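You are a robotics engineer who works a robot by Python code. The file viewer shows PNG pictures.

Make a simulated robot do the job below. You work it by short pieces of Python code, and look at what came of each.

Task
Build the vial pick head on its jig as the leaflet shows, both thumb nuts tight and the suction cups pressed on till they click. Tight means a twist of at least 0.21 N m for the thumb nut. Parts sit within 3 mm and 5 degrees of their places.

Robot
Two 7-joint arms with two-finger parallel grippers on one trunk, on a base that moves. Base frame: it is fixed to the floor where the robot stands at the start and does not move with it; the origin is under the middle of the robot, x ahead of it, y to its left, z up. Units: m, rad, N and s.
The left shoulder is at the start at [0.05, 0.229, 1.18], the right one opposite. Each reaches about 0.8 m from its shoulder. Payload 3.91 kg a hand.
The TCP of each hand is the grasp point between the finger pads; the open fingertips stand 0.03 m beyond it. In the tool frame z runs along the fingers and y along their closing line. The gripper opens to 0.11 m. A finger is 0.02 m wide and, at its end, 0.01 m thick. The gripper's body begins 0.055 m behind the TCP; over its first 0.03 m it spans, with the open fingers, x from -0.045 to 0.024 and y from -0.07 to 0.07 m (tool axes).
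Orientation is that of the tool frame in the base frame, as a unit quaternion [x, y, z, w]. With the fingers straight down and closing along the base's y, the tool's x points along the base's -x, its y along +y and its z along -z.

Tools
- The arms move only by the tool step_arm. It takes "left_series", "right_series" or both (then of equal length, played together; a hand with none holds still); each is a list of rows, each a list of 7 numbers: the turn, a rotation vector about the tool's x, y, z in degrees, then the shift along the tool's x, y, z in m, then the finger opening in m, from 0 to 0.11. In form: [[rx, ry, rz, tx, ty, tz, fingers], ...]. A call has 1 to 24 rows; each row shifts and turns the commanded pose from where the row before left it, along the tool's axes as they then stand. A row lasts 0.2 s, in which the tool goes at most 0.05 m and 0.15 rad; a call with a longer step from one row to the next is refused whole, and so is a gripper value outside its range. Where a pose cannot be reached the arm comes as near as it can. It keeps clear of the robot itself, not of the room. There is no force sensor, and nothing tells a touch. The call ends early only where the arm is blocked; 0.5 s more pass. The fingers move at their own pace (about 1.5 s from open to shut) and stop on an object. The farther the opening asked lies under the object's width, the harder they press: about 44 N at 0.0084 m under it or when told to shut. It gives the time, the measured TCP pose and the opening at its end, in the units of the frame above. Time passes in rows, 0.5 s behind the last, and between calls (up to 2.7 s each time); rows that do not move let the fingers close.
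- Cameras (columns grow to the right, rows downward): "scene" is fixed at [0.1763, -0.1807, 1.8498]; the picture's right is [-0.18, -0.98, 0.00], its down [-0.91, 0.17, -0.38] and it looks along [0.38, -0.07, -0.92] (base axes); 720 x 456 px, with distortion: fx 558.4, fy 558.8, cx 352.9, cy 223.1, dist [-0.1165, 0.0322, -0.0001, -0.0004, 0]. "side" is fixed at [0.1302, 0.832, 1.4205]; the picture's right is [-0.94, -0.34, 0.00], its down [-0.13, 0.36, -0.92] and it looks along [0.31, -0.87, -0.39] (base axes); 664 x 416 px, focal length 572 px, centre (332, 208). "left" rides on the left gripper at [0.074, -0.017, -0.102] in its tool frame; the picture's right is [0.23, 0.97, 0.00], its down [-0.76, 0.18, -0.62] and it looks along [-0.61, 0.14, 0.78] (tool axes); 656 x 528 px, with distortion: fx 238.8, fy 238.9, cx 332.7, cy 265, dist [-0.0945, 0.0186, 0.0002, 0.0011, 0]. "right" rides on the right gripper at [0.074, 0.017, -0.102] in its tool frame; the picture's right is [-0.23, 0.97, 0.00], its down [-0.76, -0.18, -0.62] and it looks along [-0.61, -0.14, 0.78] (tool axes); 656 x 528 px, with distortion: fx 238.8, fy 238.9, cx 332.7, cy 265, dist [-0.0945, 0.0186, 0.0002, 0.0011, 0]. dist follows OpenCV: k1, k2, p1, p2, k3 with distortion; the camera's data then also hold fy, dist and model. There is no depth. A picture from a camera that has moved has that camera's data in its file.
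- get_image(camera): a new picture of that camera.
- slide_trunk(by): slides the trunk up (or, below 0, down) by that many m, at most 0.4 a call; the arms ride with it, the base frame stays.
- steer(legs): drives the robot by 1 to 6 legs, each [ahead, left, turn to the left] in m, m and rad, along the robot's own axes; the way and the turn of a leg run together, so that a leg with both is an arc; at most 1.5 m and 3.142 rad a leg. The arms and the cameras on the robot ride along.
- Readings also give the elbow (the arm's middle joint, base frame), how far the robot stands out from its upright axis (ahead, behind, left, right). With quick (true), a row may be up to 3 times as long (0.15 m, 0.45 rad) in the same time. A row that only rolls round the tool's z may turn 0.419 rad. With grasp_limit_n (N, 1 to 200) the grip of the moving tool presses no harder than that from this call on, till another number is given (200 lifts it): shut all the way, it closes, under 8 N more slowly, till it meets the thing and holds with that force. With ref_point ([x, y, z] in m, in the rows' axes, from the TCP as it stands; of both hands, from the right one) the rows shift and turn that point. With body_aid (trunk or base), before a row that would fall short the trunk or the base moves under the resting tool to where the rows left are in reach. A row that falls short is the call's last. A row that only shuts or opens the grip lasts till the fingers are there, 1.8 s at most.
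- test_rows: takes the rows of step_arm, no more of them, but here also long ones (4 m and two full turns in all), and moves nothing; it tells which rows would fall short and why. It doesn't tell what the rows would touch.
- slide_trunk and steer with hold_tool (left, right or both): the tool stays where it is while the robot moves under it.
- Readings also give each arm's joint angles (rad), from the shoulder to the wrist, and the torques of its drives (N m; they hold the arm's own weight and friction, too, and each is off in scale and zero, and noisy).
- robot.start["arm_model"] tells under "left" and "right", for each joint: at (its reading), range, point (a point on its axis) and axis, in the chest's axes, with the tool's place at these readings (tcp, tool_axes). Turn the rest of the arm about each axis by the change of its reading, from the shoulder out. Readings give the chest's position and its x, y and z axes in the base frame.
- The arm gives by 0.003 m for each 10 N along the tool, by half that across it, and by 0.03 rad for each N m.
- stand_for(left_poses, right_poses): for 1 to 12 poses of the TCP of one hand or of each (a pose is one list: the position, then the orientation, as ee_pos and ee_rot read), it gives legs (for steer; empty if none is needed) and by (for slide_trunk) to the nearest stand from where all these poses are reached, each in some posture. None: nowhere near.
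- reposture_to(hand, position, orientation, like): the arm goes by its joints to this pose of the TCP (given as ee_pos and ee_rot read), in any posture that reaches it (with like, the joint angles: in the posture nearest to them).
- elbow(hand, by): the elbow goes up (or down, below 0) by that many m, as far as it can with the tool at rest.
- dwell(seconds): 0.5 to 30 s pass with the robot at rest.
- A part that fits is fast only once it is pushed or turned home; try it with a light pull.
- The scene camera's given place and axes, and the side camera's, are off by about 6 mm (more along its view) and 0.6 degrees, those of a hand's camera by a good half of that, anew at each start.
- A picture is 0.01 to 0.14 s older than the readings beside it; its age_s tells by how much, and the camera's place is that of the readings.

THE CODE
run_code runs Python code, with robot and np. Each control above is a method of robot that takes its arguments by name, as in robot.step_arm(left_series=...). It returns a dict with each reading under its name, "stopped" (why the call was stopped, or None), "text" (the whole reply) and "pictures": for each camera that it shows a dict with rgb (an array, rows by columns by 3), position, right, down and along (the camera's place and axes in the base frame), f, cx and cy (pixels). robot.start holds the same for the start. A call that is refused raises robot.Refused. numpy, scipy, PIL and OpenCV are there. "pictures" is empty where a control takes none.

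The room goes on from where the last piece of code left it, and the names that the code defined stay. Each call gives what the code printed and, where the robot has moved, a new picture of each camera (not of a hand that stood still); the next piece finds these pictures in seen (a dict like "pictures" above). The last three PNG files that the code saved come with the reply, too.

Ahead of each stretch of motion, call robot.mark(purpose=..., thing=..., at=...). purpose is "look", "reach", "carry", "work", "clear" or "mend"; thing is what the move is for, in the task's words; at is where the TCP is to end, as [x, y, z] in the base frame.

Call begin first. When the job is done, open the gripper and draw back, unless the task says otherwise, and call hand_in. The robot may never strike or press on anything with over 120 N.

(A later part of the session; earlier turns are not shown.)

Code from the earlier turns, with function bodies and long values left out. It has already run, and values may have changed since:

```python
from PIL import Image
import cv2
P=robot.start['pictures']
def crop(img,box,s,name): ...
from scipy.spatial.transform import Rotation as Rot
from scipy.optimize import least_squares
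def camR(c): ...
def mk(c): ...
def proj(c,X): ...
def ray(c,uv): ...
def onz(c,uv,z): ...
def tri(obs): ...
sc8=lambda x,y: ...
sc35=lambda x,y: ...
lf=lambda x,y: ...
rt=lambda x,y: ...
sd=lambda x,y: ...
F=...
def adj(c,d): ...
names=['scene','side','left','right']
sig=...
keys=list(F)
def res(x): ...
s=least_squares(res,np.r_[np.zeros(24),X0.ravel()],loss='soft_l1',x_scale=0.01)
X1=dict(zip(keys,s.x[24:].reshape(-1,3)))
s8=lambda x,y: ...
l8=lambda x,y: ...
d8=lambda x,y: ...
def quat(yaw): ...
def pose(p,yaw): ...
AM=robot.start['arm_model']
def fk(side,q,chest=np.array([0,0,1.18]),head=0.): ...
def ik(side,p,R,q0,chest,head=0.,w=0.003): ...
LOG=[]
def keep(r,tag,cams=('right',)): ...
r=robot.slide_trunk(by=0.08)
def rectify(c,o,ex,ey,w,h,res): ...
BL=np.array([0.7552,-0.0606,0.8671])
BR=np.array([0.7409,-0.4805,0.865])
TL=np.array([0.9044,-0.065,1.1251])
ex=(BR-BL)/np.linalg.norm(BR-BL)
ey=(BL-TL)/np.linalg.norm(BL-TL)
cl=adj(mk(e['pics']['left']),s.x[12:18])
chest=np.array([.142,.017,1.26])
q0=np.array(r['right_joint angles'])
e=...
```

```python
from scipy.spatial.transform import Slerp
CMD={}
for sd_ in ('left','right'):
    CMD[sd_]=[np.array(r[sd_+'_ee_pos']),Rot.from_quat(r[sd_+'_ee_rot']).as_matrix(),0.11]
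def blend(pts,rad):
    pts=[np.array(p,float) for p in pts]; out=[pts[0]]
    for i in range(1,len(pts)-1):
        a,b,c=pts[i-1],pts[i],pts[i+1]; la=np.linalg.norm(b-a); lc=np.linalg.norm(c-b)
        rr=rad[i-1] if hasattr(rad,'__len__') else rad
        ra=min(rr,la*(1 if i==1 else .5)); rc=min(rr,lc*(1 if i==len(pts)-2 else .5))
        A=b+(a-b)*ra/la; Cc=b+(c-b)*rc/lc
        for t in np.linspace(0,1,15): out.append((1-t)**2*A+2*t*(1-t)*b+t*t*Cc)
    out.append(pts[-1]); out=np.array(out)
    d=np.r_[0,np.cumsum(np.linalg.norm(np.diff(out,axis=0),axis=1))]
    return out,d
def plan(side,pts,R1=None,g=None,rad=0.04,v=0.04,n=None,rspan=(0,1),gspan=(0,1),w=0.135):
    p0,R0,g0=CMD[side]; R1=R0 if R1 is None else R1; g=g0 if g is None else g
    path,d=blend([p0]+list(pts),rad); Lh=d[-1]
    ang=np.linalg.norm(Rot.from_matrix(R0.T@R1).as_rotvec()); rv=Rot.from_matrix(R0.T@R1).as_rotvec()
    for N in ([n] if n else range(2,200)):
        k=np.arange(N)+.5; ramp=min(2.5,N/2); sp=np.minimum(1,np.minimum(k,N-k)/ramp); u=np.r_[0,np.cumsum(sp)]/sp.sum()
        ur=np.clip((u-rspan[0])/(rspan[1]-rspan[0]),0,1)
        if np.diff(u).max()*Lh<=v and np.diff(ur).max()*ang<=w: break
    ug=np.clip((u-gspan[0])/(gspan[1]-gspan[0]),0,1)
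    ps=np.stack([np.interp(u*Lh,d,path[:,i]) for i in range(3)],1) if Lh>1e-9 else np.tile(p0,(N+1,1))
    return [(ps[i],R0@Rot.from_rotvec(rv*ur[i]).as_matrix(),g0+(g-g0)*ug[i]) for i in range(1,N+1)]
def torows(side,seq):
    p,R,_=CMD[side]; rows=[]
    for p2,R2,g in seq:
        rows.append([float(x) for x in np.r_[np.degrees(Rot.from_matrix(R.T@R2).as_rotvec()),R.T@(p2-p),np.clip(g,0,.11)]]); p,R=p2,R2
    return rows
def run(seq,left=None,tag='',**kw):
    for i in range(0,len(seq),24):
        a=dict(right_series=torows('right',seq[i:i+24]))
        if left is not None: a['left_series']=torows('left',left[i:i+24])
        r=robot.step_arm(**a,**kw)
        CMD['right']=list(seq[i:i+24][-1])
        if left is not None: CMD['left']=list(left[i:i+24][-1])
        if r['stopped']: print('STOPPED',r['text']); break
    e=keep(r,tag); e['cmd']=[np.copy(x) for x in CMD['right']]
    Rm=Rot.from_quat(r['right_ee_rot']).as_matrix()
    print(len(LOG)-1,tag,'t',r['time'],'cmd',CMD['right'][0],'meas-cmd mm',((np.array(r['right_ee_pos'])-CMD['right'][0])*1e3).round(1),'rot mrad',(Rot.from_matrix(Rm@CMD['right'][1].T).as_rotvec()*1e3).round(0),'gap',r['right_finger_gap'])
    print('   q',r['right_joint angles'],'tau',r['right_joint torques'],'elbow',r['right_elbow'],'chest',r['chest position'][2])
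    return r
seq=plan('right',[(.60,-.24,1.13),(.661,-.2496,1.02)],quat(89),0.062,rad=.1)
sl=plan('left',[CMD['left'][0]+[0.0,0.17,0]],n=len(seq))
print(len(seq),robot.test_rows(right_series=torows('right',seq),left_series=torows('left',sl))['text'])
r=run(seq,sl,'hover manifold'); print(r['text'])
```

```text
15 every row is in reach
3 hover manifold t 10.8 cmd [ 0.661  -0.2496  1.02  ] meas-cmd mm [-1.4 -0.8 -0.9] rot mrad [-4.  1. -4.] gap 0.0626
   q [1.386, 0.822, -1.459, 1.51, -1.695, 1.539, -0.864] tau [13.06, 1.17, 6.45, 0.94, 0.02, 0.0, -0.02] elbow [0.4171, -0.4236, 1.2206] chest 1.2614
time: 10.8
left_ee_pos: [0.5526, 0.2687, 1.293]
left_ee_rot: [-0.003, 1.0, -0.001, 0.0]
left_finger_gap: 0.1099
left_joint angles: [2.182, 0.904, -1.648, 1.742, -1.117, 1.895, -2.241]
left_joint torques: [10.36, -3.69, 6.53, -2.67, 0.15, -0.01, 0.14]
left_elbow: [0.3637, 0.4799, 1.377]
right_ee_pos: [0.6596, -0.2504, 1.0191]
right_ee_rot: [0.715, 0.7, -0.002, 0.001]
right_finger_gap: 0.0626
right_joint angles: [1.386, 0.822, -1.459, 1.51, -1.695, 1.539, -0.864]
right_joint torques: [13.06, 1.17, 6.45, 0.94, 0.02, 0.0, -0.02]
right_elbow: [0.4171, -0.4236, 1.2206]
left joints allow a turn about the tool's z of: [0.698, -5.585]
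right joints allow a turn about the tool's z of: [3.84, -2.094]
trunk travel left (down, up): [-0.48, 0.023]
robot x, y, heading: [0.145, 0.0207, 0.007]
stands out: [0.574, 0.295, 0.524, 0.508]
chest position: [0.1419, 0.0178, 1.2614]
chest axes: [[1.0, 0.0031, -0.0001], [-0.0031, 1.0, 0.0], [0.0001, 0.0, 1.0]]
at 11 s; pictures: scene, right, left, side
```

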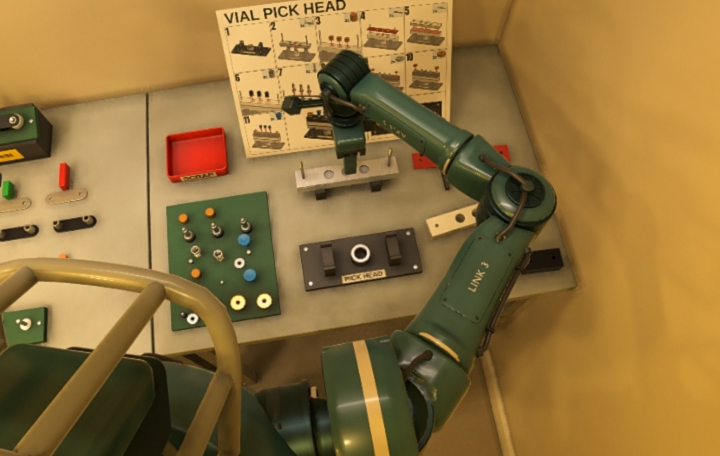

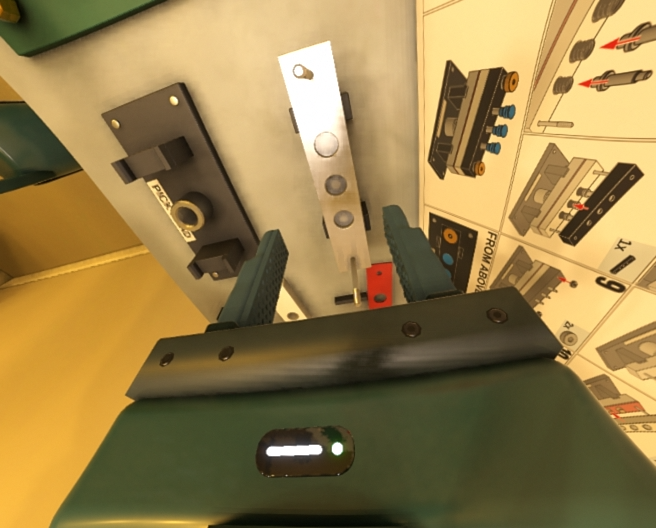

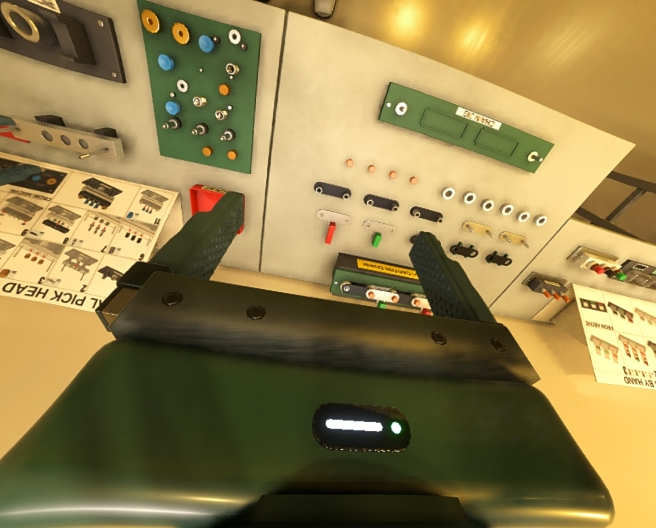

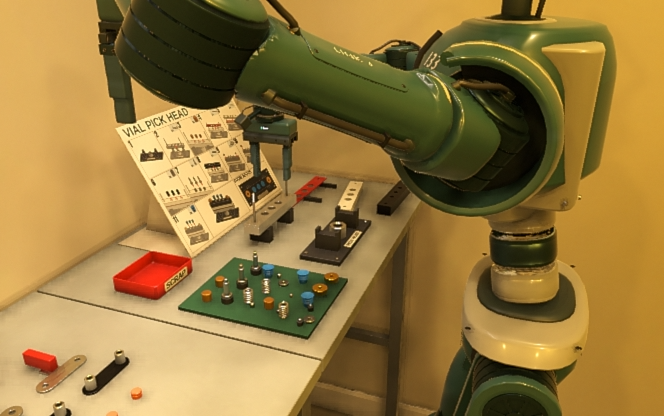

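```python
e=LOG[3]
cr=adj(mk(e['pics']['right']),s.x[18:24])
Image.fromarray(rectify(cr,TL+ey*.08+ex*.05,ex,ey,.30,.22,.00022)).save('a.png')
crop(e['pics']['right']['rgb'],(85,70,285,300),6,'b.png')
crop(e['pics']['right']['rgb'],(260,30,420,320),5,'c.png')
```

```text
at 11 s; pictures: a.png, b.png, c.png
```

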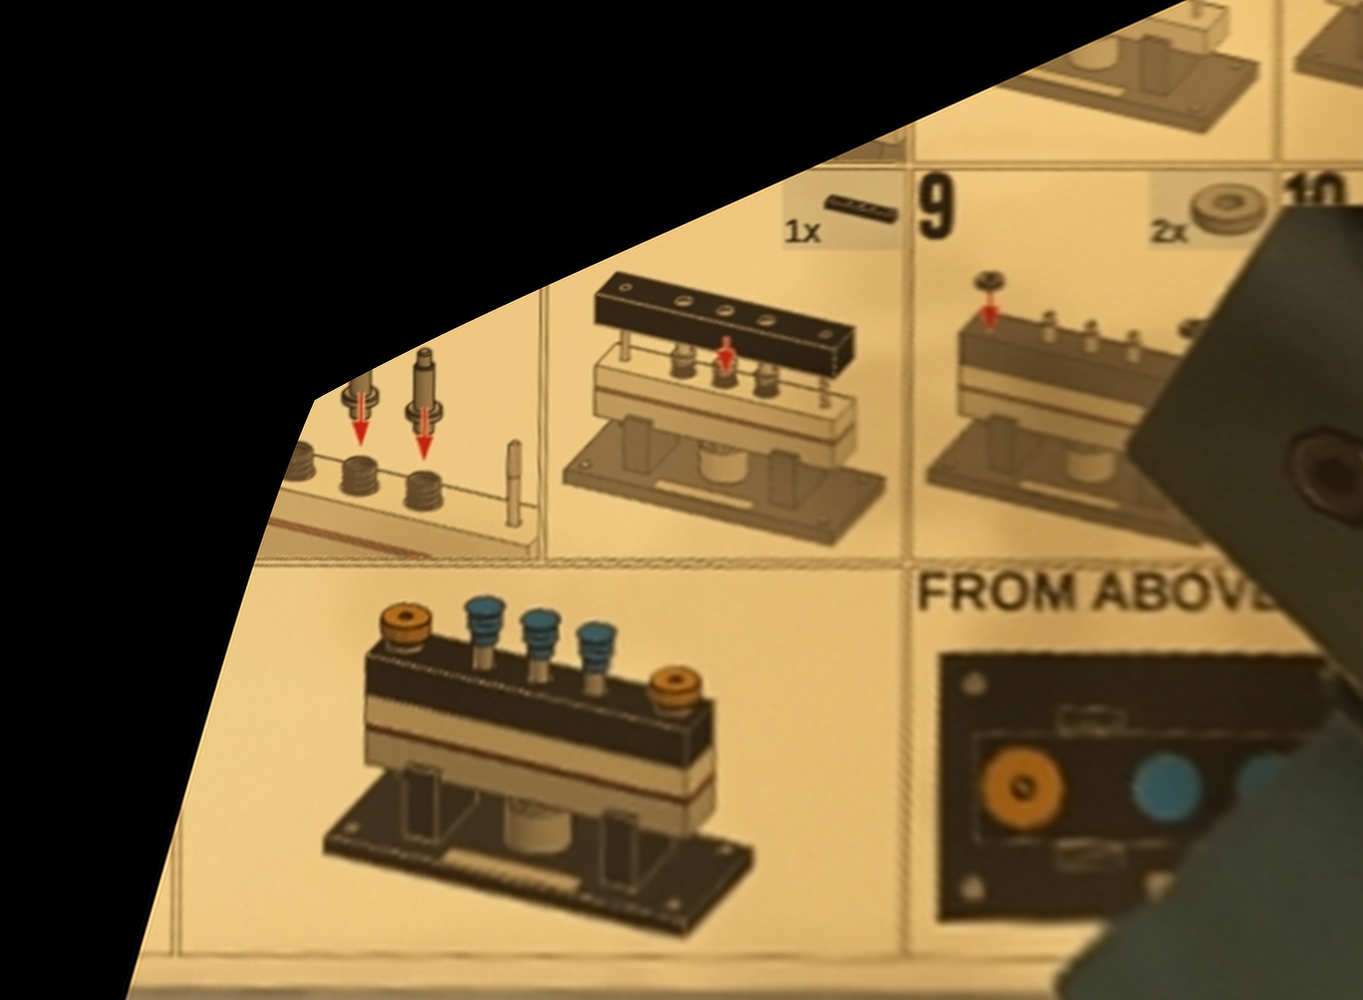

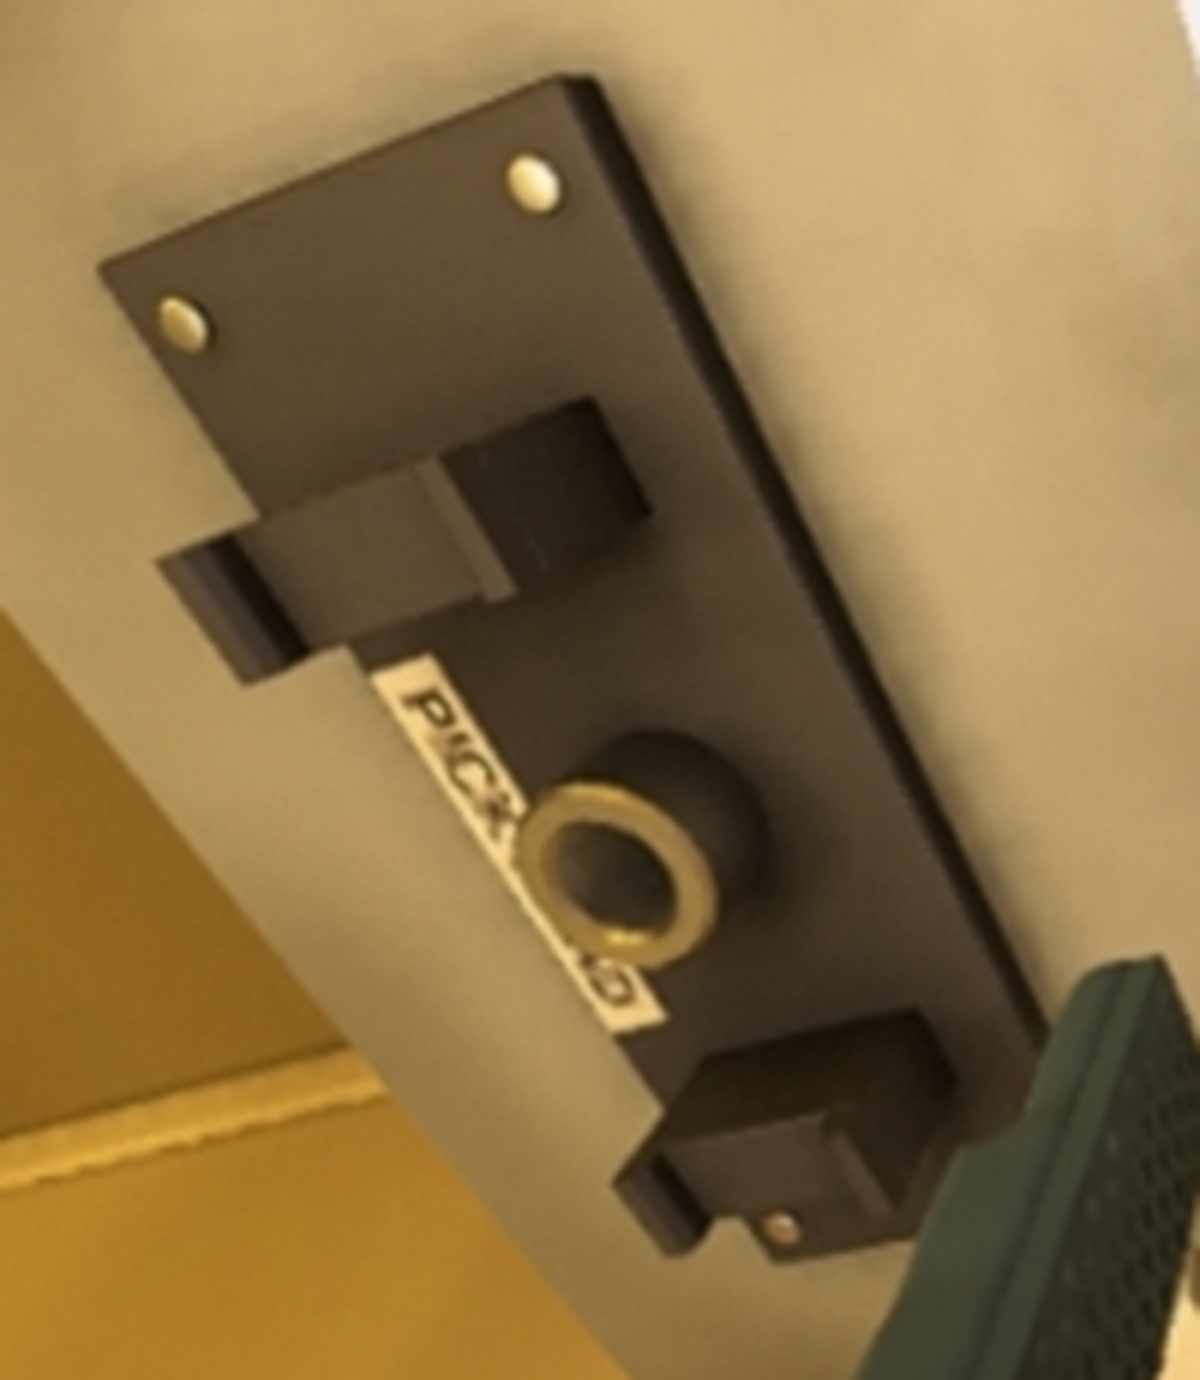

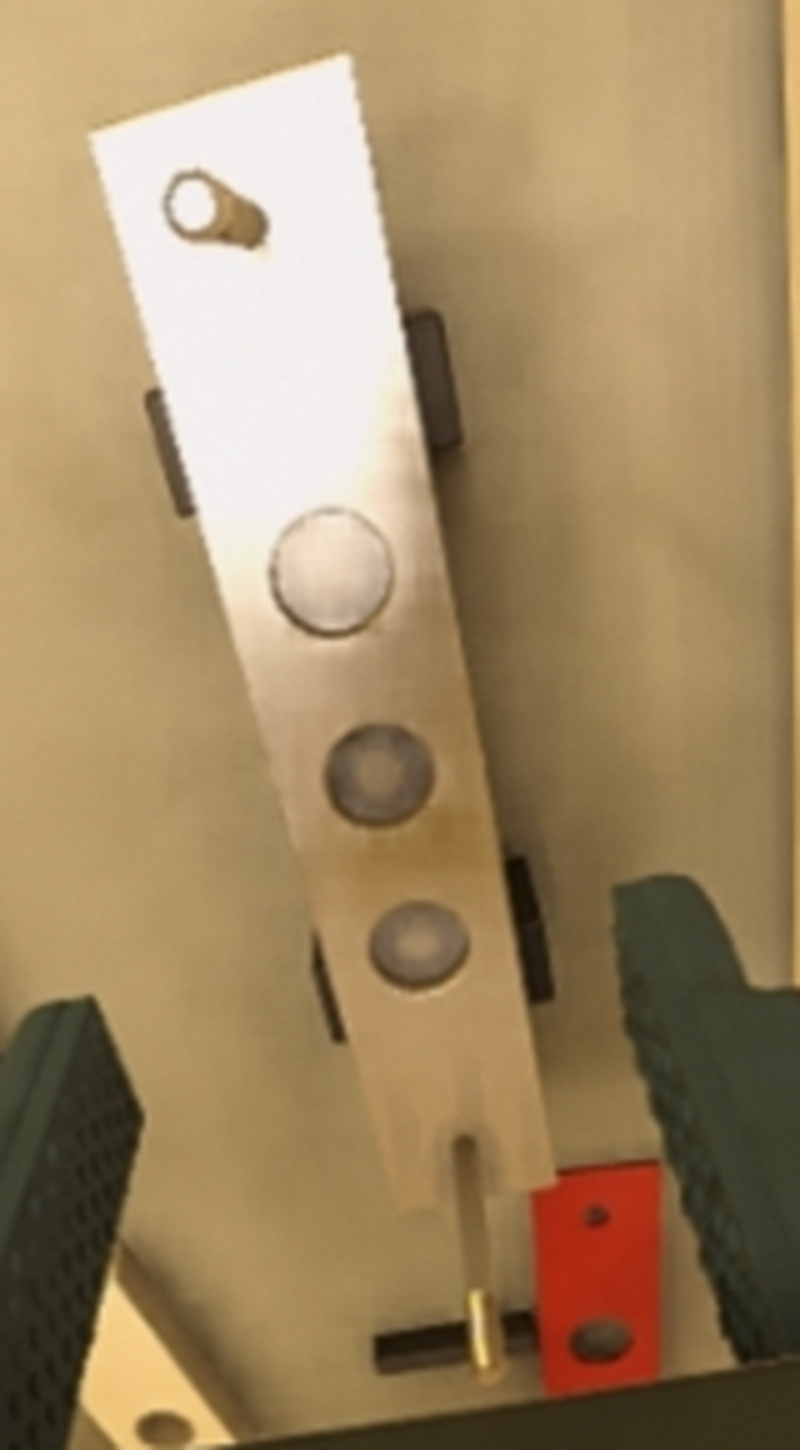

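```python
src=r'''
from scipy.ndimage import map_coordinates
from PIL import ImageDraw
W={}; PRI={}; OBS={}; PR={}
class Rec(dict):
    def __init__(s,d): super().__init__(d); s.used=set()
    def __getitem__(s,k): s.used.add(k); return super().__getitem__(k)
def setp(k,v,sg=None): W[k]=float(v); PRI[k]=(float(v),sg) if sg else PRI.get(k,(float(v),1.0))
def rv2(v): return cv2.Rodrigues(np.array(v,float))[0]
MP=np.array([0.0744,0.0174,-0.1016]); MR=Rot.from_rotvec([-0.479,-0.6035,1.726]).as_matrix()
VIEW={}
def addview(i,cam='right'):
    e=LOG[i]; c=mk(e['pics'][cam]); k=f'{cam}{i}'
    if cam=='right':
        Re=Rot.from_quat(e['r']['right_ee_rot']).as_matrix(); Rc=c['R']@MR.T
        R=Re@rv2(0.5*Rot.from_matrix(Re.T@Rc).as_rotvec()); p=0.5*(np.array(e['r']['right_ee_pos'])+c['p']-R@MP)
        VIEW[k]=dict(c=c,p=p,R=R,kind=cam)
        for j in range(6): setp(f'{k}_{j}',0,0.0006 if j<3 else 0.0015)
    else:
        VIEW[k]=dict(c=c,kind=cam)
        if cam=='left':
            for j in range(6): setp(f'{k}_{j}',0,0.0008 if j<3 else 0.002)
    VIEW[k]['f']=c['rgb'].astype(np.float32)
    return k
def tool(k,W=W):
    v=VIEW[k]; d=[W[f'{k}_{j}'] for j in range(6)]; return v['p']+d[:3], rv2(d[3:])@v['R']
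def cam(k,W=W):
    v=VIEW[k]; c=dict(v['c']); m=np.array([W[f"m{v['kind']}_{j}"] for j in range(6)])
    if v['kind']=='right':
        p,R=tool(k,W); c['p']=p+R@(MP+m[:3]); c['R']=R@rv2(m[3:])@MR
    else:
        if v['kind']=='left': m=m+np.array([W[f'{k}_{j}'] for j in range(6)])
        c['p']=c['p']+c['R']@m[:3]; c['R']=c['R']@rv2(m[3:])
    return c
def newobj(o,p,yaw=0,sp=0.01,sz=0.01,syaw=0.1,stilt=1e-5,tilt=(0,0)):
    for a,v,sg in zip(('x','y','z','yaw','rx','ry'),list(p)+[yaw]+list(tilt),(sp,sp,sz,syaw,stilt,stilt)): setp(f'{o}_{a}',v,sg)
PARENT={}
def frame(o,W=W,k=None):
    if o=='tool': return tool(k,W)
    if o=='world': return np.zeros(3),np.eye(3)
    p=np.array([W[o+'_x'],W[o+'_y'],W[o+'_z']]); R=rv2([0,0,W[o+'_yaw']])@rv2([W[o+'_rx'],W[o+'_ry'],0])
    if o in PARENT:
        p0,R0=frame(PARENT[o],W,k)
        if PARENT[o]=='tool': R0=R0@FLIP
        return p0+R0@p,R0@R
    return p,R
FLIP=np.array([[0,1,0],[1,0,0],[0,0,-1.]])  # 'hand' frame: y toward the camera, z up
def ev(x,W):
    if isinstance(x,str): return eval(x,{'np':np},W)
    return x
def vec(a,W): return np.array([ev(x,W) for x in a],float)
def line(a,b,n=12,t0=.06,t1=.94):
    t=np.linspace(t0,t1,n)[:,None]
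    def f(W,cp):
        A=vec(a,W);B=vec(b,W); return A+(B-A)*t, np.tile(B-A,(n,1))
    return f
def circ(c,r,n=24,a0=0,a1=360):
    t=np.radians(np.linspace(a0,a1,n,endpoint=(a1-a0)<360)); U=np.stack([np.cos(t),np.sin(t),0*t],1); T=np.stack([-np.sin(t),np.cos(t),0*t],1)
    return lambda W,cp:(vec(c,W)+ev(r,W)*U,T)
def arc(c,r,n=12,a0=-80,a1=80):
    # angles counted from the side that faces the camera
    t=np.radians(np.linspace(a0,a1,n))
    def f(W,cp):
        C=vec(c,W); a=t+np.arctan2(cp[1]-C[1],cp[0]-C[0])
        return C+ev(r,W)*np.stack([np.cos(a),np.sin(a),0*a],1),np.stack([-np.sin(a),np.cos(a),0*a],1)
    return f
def cyl(c,r,z0,z1,n=8):
    t=np.linspace(0,1,n)
    def f(W,cp):
        C=vec(c,W); rr=ev(r,W); d=cp[:2]-C[:2]; D=np.linalg.norm(d); a=np.arctan2(d[1],d[0]); b=np.arccos(min(.99,rr/D))
        z=ev(z0,W)+(ev(z1,W)-ev(z0,W))*t
        X=np.concatenate([np.stack([C[0]+rr*np.cos(a+s*b)+0*z,C[1]+rr*np.sin(a+s*b)+0*z,z],1) for s in (1,-1)])
        return X,np.tile([0,0,1.],(2*n,1))
    return f
def point(a): return lambda W,cp:(vec(a,W)[None],np.array([[1.,0,0]]))
def pproj(k,o,f,W=W,tang=False):
    c=cam(k,W); p,R=frame(o,W,k); X,T=f(W,R.T@(c['p']-p)); X=X@R.T+p; uv=proj(c,X)
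    if not tang: return uv
    T=T@R.T; T=T/np.linalg.norm(T,axis=1,keepdims=True); t=proj(c,X+1e-4*T)-uv; t/=np.linalg.norm(t,axis=1,keepdims=True)+1e-12
    q=(X-c['p'])@c['R']; ok=(q[:,2]>0.02)&(np.hypot(q[:,0],q[:,1])<2.2*q[:,2])
    return uv,np.stack([t[:,1],-t[:,0]],1),ok,X
def gmask(k,margin=2):
    v=VIEW[k]; h,w=v['f'].shape[:2]; m=np.zeros((h,w),np.uint8)
    if v['kind']=='right':
        g=LOG[int(k[5:])]['r']['right_finger_gap']/2; c=cam(k); p,R=tool(k)
        cv2.fillPoly(m,[np.array([(0,528),(120,398),(158,336),(330,312),(515,285),(565,355),(656,450),(656,528)])],1)
        for s_ in (1,-1):
            for (z0,t0,z1,t1) in ((.0305,.0095,.005,.011),(.005,.016,-.04,.02),(-.04,.028,-.055,.028)):
                X=np.array([[x,s_*(g+y*t),z] for x in (-.0105,.0105) for z,t in ((z0,t0),(z1,t1)) for y in (-.03,1)])
                cv2.fillConvexPoly(m,cv2.convexHull((proj(c,X@R.T+p)-.5).round().astype(np.int32)),1)
    for o,X in v.get('occ',[]):
        p,R=frame(o,W,k); cv2.fillConvexPoly(m,cv2.convexHull((proj(cam(k),np.array(X)@R.T+p)-.5).round().astype(np.int32)),1)
    for poly in v.get('poly',[]): cv2.fillPoly(m,[np.array(poly,np.int32)],1)
    return cv2.dilate(m,np.ones((2*margin+1,)*2,np.uint8)) if margin else m
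def detect(k,name,o,f,w=2.5,thr=6,pol=0,sg=0.3,mask=None,ch=None):
    uv,n,ok,X=pproj(k,o,f,W,True); im=VIEW[k]['f']; h,wd=im.shape[:2]
    mask=gmask(k) if mask is None else mask
    ok&=(uv[:,0]>4)&(uv[:,0]<wd-4)&(uv[:,1]>4)&(uv[:,1]<h-4)
    idx=np.where(ok)[0]; idx=idx[mask[uv[idx,1].astype(int),uv[idx,0].astype(int)]==0]
    if len(idx)==0: OBS.pop((k,name),None); return 0
    s=np.arange(-w-1,w+1.01,.125); t=np.stack([-n[:,1],n[:,0]],1)
    if 'sp' not in VIEW[k]:
        from scipy.ndimage import spline_filter
        VIEW[k]['sp']=[spline_filter(im[...,c_],3) for c_ in range(3)]
    prof=0
    for dt in (-.6,0,.6):
        q=uv[idx,None]+s[None,:,None]*n[idx,None]+dt*t[idx,None]-.5
        prof=prof+np.stack([map_coordinates(VIEW[k]['sp'][c_],[q[...,1],q[...,0]],order=3,prefilter=False,mode='nearest') for c_ in range(3)],-1)/3
    d=prof[:,8:]-prof[:,:-8]; sm=s[4:-4]
    if ch is not None: gl=d@np.array(ch,float); g=np.abs(gl)
    else: gl=d.mean(-1); g=np.sqrt((d**2).mean(-1))
    if pol: g=g*(gl*pol>0)
    I=[];U=[]
    for a,i in enumerate(idx):
        gg=g[a]; pk=np.where((gg[1:-1]>=gg[:-2])&(gg[1:-1]>gg[2:])&(gg[1:-1]>thr)&(np.abs(sm[1:-1])<=w))[0]+1
        if len(pk)==0: continue
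        b=pk[np.argmax(gg[pk]*np.exp(-.5*(sm[pk]/(w*.8))**2))]
        den=gg[b-1]-2*gg[b]+gg[b+1]; off=sm[b]+(.125*.5*(gg[b-1]-gg[b+1])/den if den<0 else 0)
        I.append(i);U.append(uv[i]+off*n[i])
    if I: OBS[(k,name)]=dict(k=k,o=o,f=f,I=np.array(I),uv=np.array(U),n=n[I],sg=sg)
    else: OBS.pop((k,name),None)
    return len(I)
def obspt(k,name,o,a,uv,sg=0.3):
    OBS[(k,name)]=dict(k=k,o=o,f=point(a),I=np.array([0,0]),uv=np.array([uv,uv],float),n=np.eye(2),sg=sg)
def resid(ob,W): return ((pproj(ob['k'],ob['o'],ob['f'],W)[ob['I']]-ob['uv'])*ob['n']).sum(1)
COV={}
def solve(free=None,views=None,it=5,c=2.0,sel=None):
    obs=[ob for kk,ob in OBS.items() if (views is None or ob['k'] in views) and (sel is None or sel(kk))]
    deps=[]
    for ob in obs:
        rw=Rec(W); resid(ob,rw); deps.append([u for u in rw.used if u in W and PRI[u][1]>2e-5 and (free is None or any(u==f_ or (f_.endswith('_') and u.startswith(f_)) for f_ in free))])
    ks=sorted(set(sum(deps,[]))); ix={k:i for i,k in enumerate(ks)}
    for _ in range(it):
        H=np.diag([1/PRI[k][1]**2 for k in ks]); b=np.array([(W[k]-PRI[k][0])/PRI[k][1]**2 for k in ks]); allr=[]
        for ob,dp in zip(obs,deps):
            r0=resid(ob,W); allr.append(r0)
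            if not dp: continue
            J=np.zeros((len(r0),len(dp)))
            for j,k in enumerate(dp):
                v=W[k]; W[k]=v+1e-6; J[:,j]=(resid(ob,W)-r0)/1e-6; W[k]=v
            wt=1/ob['sg']**2/(1+(r0/ob['sg']/c)**2); ii=[ix[k] for k in dp]
            H[np.ix_(ii,ii)]+=J.T@(J*wt[:,None]); b[ii]+=J.T@(r0*wt)
        dx=-np.linalg.solve(H,b)
        for k,d in zip(ks,dx): W[k]+=d
        if np.abs(dx).max()<1e-5: break
    COV.update(zip(ks,np.sqrt(np.diag(np.linalg.inv(H)))))
    allr=np.concatenate(allr); return len(allr),round(float(np.median(np.abs(allr))*1.48),3)
def show(*pre):
    for p in pre: print('  '.join(f'{k}={W[k]*1e3:.2f}'+(f'({COV[k]*1e3:.2f})' if k in COV else '') for k in W if (k.startswith(p) if p.endswith('_') else k==p) and PRI[k][1]>2e-5))
def overlay(k,box,s,name,extra=(),gam=1.0,obs=True):
    rgb=VIEW[k]['c']['rgb']
    if gam!=1: rgb=(255*(rgb/255.)**gam).astype(np.uint8)
    im=Image.fromarray(rgb).crop(box); im=im.resize((int(im.width*s),int(im.height*s)),Image.BICUBIC); d=ImageDraw.Draw(im)
    def dot(u,col,r=1.5): x,y=(u[0]-box[0])*s,(u[1]-box[1])*s; d.ellipse([x-r,y-r,x+r,y+r],fill=col)
    for kk,ob in OBS.items():
        if ob['k']!=k or not obs: continue
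        for u in ob['uv']: dot(u,(255,0,255))
        for u in pproj(k,ob['o'],ob['f'])[ob['I']]: dot(u,(0,255,0))
    for o,f in extra:
        for u in pproj(k,o,f): dot(u,(0,255,255))
    im.save(name)
'''
open('lib.py','w').write(src); exec(src)
for i,n_ in enumerate(names):
    for j in range(6):
        setp(f'm{n_}_{j}',0,sig[n_][j] if n_!='right' else [.0035,.0035,.0035,.006,.006,.006][j])
        if n_!='right': W[f'm{n_}_{j}']=s.x[6*i+j]
for n_ in names: addview(0,n_)
for i in (1,2,3): addview(i)
addview(2,'left')
for k in keys:
    for a,v in zip('xyz',X1[k]): setp(f'P{k}_{a}',v,0.02)
def P3(k): return [f'P{k}_x',f'P{k}_y',f'P{k}_z']
def getP(k): return vec(P3(k),W)
for k in keys:
    for c,uv in F[k]: obspt(c+'0',k,'world',P3(k),uv,0.3)
r2=lambda x,y:(70+x/3.5,70+y/3.5)
for k,uv in dict(mat_nr=(1025,137),mat_nl=(1466,54),mat_fr=(1078,587),nut2=(1089,188),nut1=(1195,178),cup3=(1298,176),w2=(1379,105),cup2=(1144,294),w1=(1178,343),fil3=(1346,299),cup1=(1160,430),pl3=(1163,500),pl1=(1379,466),fil1=(1360,500),sp2=(1260,375),sp1=(1341,390),sp3=(1393,219),j_nl=(912,271),j_fl=(939,403),j_nr=(545,359),j_fr=(599,477),j_ring=(733,397),b_L=(361,371),b_1=(284,388),b_2=(232,400),b_3=(181,412),b_R=(111,429),c_L=(512,508),c_1=(449,535),c_2=(406,553),c_3=(365,571),c_R=(309,595),g_R=(402,721),pk_L=(874,657),pk_M=(818,666),pk_R=(764,676),studL_bot=(956,645),studL_top=(960,715),studR_bot=(689,691)).items():
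    obspt('right2',k,'world',P3(k),r2(*uv),0.3)
b3=lambda x,y:(85+x/6,70+y/6); c3=lambda x,y:(260+x/5,30+y/5)
for k,uv in dict(j_fl=b3(534,183),j_nl=b3(184,324),j_nr=b3(782,1226),j_ring=b3(617,876),studL_top=c3(192,203),studL_bot=c3(247,226),pk_L=c3(332,571),pk_M=c3(380,774),pk_R=c3(419,944),studR_bot=c3(464,1146),studR_top=c3(487,1376),g_L=c3(596,1216),g_1=c3(602,1340),c_1=c3(165,1429)).items():
    obspt('right3',k,'world',P3(k),uv,0.3)
print(solve(it=8)); show('mright_','right0_','right2_','right3_')
for k in keys: print(k,getP(k))
c=cam('right3')
print('plate',[onz(c,b3(*p),.8725) for p in [(98,265),(562,74),(775,1262),(591,396),(652,511),(917,1008),(957,1080)]])
print('man',[onz(c,c3(*p),getP('pk_M')[2]) for p in [(90,134),(350,55),(400,1213),(557,1185),(270,571),(394,571)]])
for z in (.91,.915,.92): print(z,[onz(c,b3(*p),z) for p in [(156,561),(245,686),(441,456),(516,595),(414,464),(612,1185),(667,1256)]])
```

```text
(398, 0.165)
mright_0=0.61(0.97)  mright_1=-1.27(1.05)  mright_2=1.33(1.93)  mright_3=-2.48(2.11)  mright_4=-1.10(2.06)  mright_5=-4.07(2.67)
right0_0=0.14(0.51)  right0_1=0.10(0.51)  right0_2=0.39(0.45)  right0_3=0.77(1.18)  right0_4=-0.66(1.34)  right0_5=0.48(1.10)
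right2_0=-0.19(0.50)  right2_1=-0.11(0.50)  right2_2=-0.38(0.46)  right2_3=-1.11(1.17)  right2_4=0.48(1.33)  right2_5=-0.55(1.01)
right3_0=-0.03(0.59)  right3_1=-0.03(0.59)  right3_2=-0.05(0.50)  right3_3=0.07(1.43)  right3_4=-0.52(1.41)  right3_5=0.34(1.20)
mat_fl [0.6765 0.1104 0.8684]
mat_fr [ 0.6745 -0.0889  0.8668]
mat_nl [0.4295 0.1138 0.8671]
mat_nr [ 0.4263 -0.0848  0.8654]
fil1 [0.6402 0.0745 0.8828]
fil2 [0.643  0.0222 0.8832]
fil3 [0.5245 0.0584 0.8831]
pl1 [0.6026 0.0675 0.9141]
pl2 [0.6023 0.0123 0.9139]
pl3 [ 0.6015 -0.0432  0.9132]
sp1 [0.5668 0.0541 0.8918]
sp2 [0.5518 0.013  0.8912]
sp3 [0.4889 0.0736 0.8924]
cup1 [ 0.5716 -0.0383  0.8896]
cup2 [ 0.501  -0.0417  0.8899]
cup3 [0.4626 0.0306 0.8902]
w1 [ 0.5336 -0.0226  0.8727]
w2 [0.4431 0.0735 0.8725]
nut1 [ 0.4564 -0.0131  0.8817]
nut2 [ 0.451  -0.0607  0.8811]
j_fl [ 0.5386 -0.1492  0.8734]
j_fr [ 0.5351 -0.3451  0.8735]
j_nr [ 0.4673 -0.3438  0.8728]
j_nl [ 0.4705 -0.1482  0.8729]
j_ring [ 0.5031 -0.2467  0.8979]
studR_top [ 0.6609 -0.3304  0.9813]
studR_bot [ 0.6615 -0.3311  0.9169]
studL_top [ 0.6637 -0.1672  0.9802]
studL_bot [ 0.6639 -0.1674  0.9163]
pk_R [ 0.6623 -0.283   0.916 ]
pk_M [ 0.6628 -0.2491  0.9161]
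pk_L [ 0.6634 -0.2147  0.9167]
g_R [ 0.6704 -0.5676  0.8765]
g_3 [ 0.6757 -0.5199  0.8731]
g_2 [ 0.6795 -0.4867  0.8703]
g_1 [ 0.6837 -0.4533  0.8668]
g_L [ 0.6886 -0.4053  0.8635]
c_L [ 0.5385 -0.4011  0.8778]
c_1 [ 0.5454 -0.4485  0.8773]
c_2 [ 0.5502 -0.4824  0.8773]
c_3 [ 0.5548 -0.5159  0.8779]
c_R [ 0.5612 -0.5639  0.8778]
b_L [ 0.4446 -0.4368  0.8851]
b_1 [ 0.4409 -0.4848  0.8849]
b_2 [ 0.4387 -0.5185  0.885 ]
b_3 [ 0.4363 -0.553   0.8848]
b_R [ 0.433  -0.6005  0.8857]
plate [array([ 0.4626, -0.1371,  0.8725]), array([ 0.5501, -0.1385,  0.8725]), array([ 0.459 , -0.3535,  0.8725]), array([ 0.5294, -0.178 ,  0.8725]), array([ 0.5293, -0.1968,  0.8725]), array([ 0.5273, -0.298 ,  0.8725]), array([ 0.5271, -0.3166,  0.8725])]
man [array([ 0.6465, -0.1519,  0.9161]), array([ 0.6822, -0.1527,  0.9161]), array([ 0.6437, -0.3468,  0.9161]), array([ 0.679 , -0.3474,  0.9161]), array([ 0.654 , -0.2122,  0.9161]), array([ 0.6729, -0.2171,  0.9161])]
0.91 [array([ 0.4731, -0.1769,  0.91  ]), array([ 0.4727, -0.1969,  0.91  ]), array([ 0.5262, -0.178 ,  0.91  ]), array([ 0.5249, -0.198 ,  0.91  ]), array([ 0.5216, -0.1777,  0.91  ]), array([ 0.471 , -0.3004,  0.91  ]), array([ 0.4708, -0.3196,  0.91  ])]
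0.915 [array([ 0.478 , -0.1769,  0.915 ]), array([ 0.4776, -0.1964,  0.915 ]), array([ 0.5298, -0.1779,  0.915 ]), array([ 0.5286, -0.1975,  0.915 ]), array([ 0.5254, -0.1776,  0.915 ]), array([ 0.4759, -0.2975,  0.915 ]), array([ 0.4758, -0.3161,  0.915 ])]
0.92 [array([ 0.4829, -0.1769,  0.92  ]), array([ 0.4825, -0.1959,  0.92  ]), array([ 0.5335, -0.1779,  0.92  ]), array([ 0.5322, -0.197 ,  0.92  ]), array([ 0.5291, -0.1776,  0.92  ]), array([ 0.4809, -0.2945,  0.92  ]), array([ 0.4807, -0.3127,  0.92  ])]
at 11 s; pictures: none, as the robot has not moved
```

```python
newobj('jig',(.5029,-.2466,.8725),-.0173)
for k,v in dict(jW=.0437,jL=.108,jT=.008,jsx=.034,jsy=.098,jsr=.004,jsz=.0006,jCz=.0425,jCo=.0257,jCi=.021,jSy0=.0505,jSy1=.0695,jSz=.033,jRz=.0255,jRo=.0165,jRi=.0105).items(): setp(k,v,.003)
newobj('man',(.6628,-.2493,.9163),-.0155,stilt=.001)
for k,v in dict(hW=.0178,hL=.0975,sY=.082,pY=.034,mPr=.0098,sH=.0645,sR=.0025,mT=.02).items(): setp(k,v,.002)
def sgn(s,x): return x if s>0 else '-('+x+')'
def rect(pre,hw,hl,z,nl=24,nw=6):
    return {pre+'x+':line((hw,sgn(-1,hl),z),(hw,hl,z),nl,.02,.98),pre+'x-':line((sgn(-1,hw),sgn(-1,hl),z),(sgn(-1,hw),hl,z),nl,.02,.98),
            pre+'y+':line((sgn(-1,hw),hl,z),(hw,hl,z),nw,.12,.88),pre+'y-':line((sgn(-1,hw),sgn(-1,hl),z),(hw,sgn(-1,hl),z),nw,.12,.88)}
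def silrect(k,o,pre,hw,hl,zt,zb,nl=24,nw=6):
    # outline of a box: top edge on the sides facing away, bottom edge on the sides facing the camera
    p,R=frame(o,W,k); cp=R.T@(cam(k)['p']-p); T=rect(pre,hw,hl,zt,nl,nw); B=rect(pre,hw,hl,zb,nl,nw); w_=ev(hw,W); l_=ev(hl,W)
    face={'x+':cp[0]>w_,'x-':cp[0]<-w_,'y+':cp[1]>l_,'y-':cp[1]<-l_}
    return {pre+s_:(B if fc else T)[pre+s_] for s_,fc in face.items()},{pre+'t'+s_:T[pre+s_] for s_,fc in face.items() if fc}
def boxpts(x0,x1,y0,y1,z0,z1): return [[x,y,z] for x in (x0,x1) for y in (y0,y1) for z in (z0,z1)]
def jigocc(): return [('jig',boxpts(-.026,.026,s_*.0505,s_*.0695,0,.043)) for s_ in (1,-1)]+[('jig',[[.017*np.cos(a),.017*np.sin(a),z] for a in np.arange(0,6.3,.4) for z in (0,.026)])]
def det_jig(k,w=2.5,ring=True,occ=(),cheeks=False):
    n=0; VIEW[k]['occ']=list(occ); m0=gmask(k); VIEW[k]['occ']=list(occ)+jigocc(); m1=gmask(k); VIEW[k]['occ']=[]
    S_,T_=silrect(k,'jig','j','jW','jL',0,'-jT',24,12)
    for nm,f in S_.items(): n+=detect(k,nm,'jig',f,w,mask=m1,thr=12,sg=.4)
    for a in (1,-1):
        for b in (1,-1): n+=detect(k,f'js{a}{b}','jig',circ((sgn(a,'jsx'),sgn(b,'jsy'),'jsz'),'jsr',10),min(w,1.5),pol=-1,mask=m1,thr=15)
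    if ring:
        n+=detect(k,'jro','jig',arc((0,0,'jRz'),'jRo',20,-180,162),min(w,1.5),mask=m0,sg=.4)
        n+=detect(k,'jri','jig',arc((0,0,'jRz'),'jRi',14,-180,154),min(w,1.5),mask=m0,sg=.4)
    return n
def det_man(k,o='man',w=2.5,occ=(),pockets=(-1,0,1),studs=(1,-1)):
    n=0; VIEW[k]['occ']=list(occ); m0=gmask(k); VIEW[k]['occ']=[]
    S_,T_=silrect(k,o,'m','hW','hL',0,'-mT')
    for nm,f in list(S_.items())+list(T_.items()): n+=detect(k,nm,o,f,w,mask=m0)
    for a in pockets: n+=detect(k,f'mp{a}',o,circ((0,f'{a}*pY',0),'mPr',16),min(w,1.5),mask=m0)
    for a in studs: n+=detect(k,f'ms{a}',o,cyl((0,f'{a}*sY',0),'sR',.012,.042,6),min(w,1.5),mask=m0)
    return n
# tie the hand-picked points to the models
def tie(nm,o,a):
    for kk,ob in OBS.items():
        if kk[1]==nm: ob['o']=o; ob['f']=point(a)
for nm,a,b in (('j_fl',1,1),('j_fr',1,-1),('j_nl',-1,1),('j_nr',-1,-1)): tie(nm,'jig',(sgn(a,'jsx'),sgn(b,'jsy'),'jsz'))
tie('j_ring','jig',(0,0,'jRz'))
for nm,a in dict(studL_top=(0,'sY','sH'),studR_top=(0,'-sY','sH'),studL_bot=(0,'sY',0),studR_bot=(0,'-sY',0),pk_L=(0,'pY',0),pk_M=(0,0,0),pk_R=(0,'-pY',0)).items(): tie(nm,'man',a)
for grp in (['mat_fl','mat_fr','mat_nl','mat_nr'],['fil1','fil2','fil3'],['pl1','pl2','pl3'],['cup1','cup2','cup3'],['w1','w2'],['nut1','nut2'],['c_L','c_1','c_2','c_3','c_R'],['b_L','b_1','b_2','b_3','b_R'],['sp1','sp2','sp3']):
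    zk='Z'+grp[0].rstrip('123').split('_')[0]; setp(zk,W[f'P{grp[0]}_z'],.01)
    for g in grp: tie(g,'world',(f'P{g}_x',f'P{g}_y',zk))
print(solve())
for w_ in (2.5,1.5):
    for k in ('right3','right2','right0','left0'): det_jig(k,w_)
    det_man('right3',w=w_)
    print(solve())
show('mright_','jig_','man_'); print({k:round(W[k]*1e3,2) for k in W if k[0] in 'jhsmpZ' and '_' not in k})
ex_=[('jig',line((sgn(a,c_),sgn(b,'jSy0'),'jCz'),(sgn(a,c_),sgn(b,'jSy1'),'jCz'),6,0,1)) for a in (1,-1) for b in (1,-1) for c_ in ('jCo','jCi')]
overlay('right3',(85,70,285,300),6,'a.png',ex_,gam=.7); overlay('right3',(260,30,420,320),5,'b.png')
```

```text
(398, 0.178)
(881, 0.203)
(886, 0.189)
mright_0=0.89(0.90)  mright_1=-0.35(0.90)  mright_2=1.77(1.90)  mright_3=-0.10(1.30)  mright_4=-0.90(1.41)  mright_5=-3.67(2.63)
jig_x=503.01(0.59)  jig_y=-246.42(0.61)  jig_z=870.72(1.99)  jig_yaw=-15.84(2.68)
man_x=662.99(0.80)  man_y=-249.15(0.77)  man_z=915.23(1.95)  man_yaw=-16.38(2.69)  man_rx=-0.83(0.89)  man_ry=-0.83(0.91)
{'jW': np.float64(44.82), 'jL': np.float64(109.82), 'jT': np.float64(9.03), 'jsx': np.float64(34.23), 'jsy': np.float64(98.13), 'jsr': np.float64(5.2), 'jsz': np.float64(2.01), 'jCz': 42.5, 'jCo': 25.7, 'jCi': 21.0, 'jSy0': 50.5, 'jSy1': 69.5, 'jSz': 33.0, 'jRz': np.float64(27.71), 'jRo': np.float64(17.58), 'jRi': np.float64(10.9), 'hW': np.float64(18.01), 'hL': np.float64(97.53), 'sY': np.float64(82.09), 'pY': np.float64(34.1), 'mPr': np.float64(9.76), 'sH': np.float64(64.54), 'sR': np.float64(2.66), 'mT': 20.0, 'Zmat': np.float64(865.91), 'Zfil': np.float64(881.57), 'Zpl': np.float64(912.51), 'Zcup': np.float64(889.07), 'Zw': np.float64(871.68), 'Znut': np.float64(880.8), 'Zc': np.float64(877.3), 'Zb': np.float64(885.23), 'Zsp': np.float64(890.53)}
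at 11 s; pictures: a.png, b.png
```

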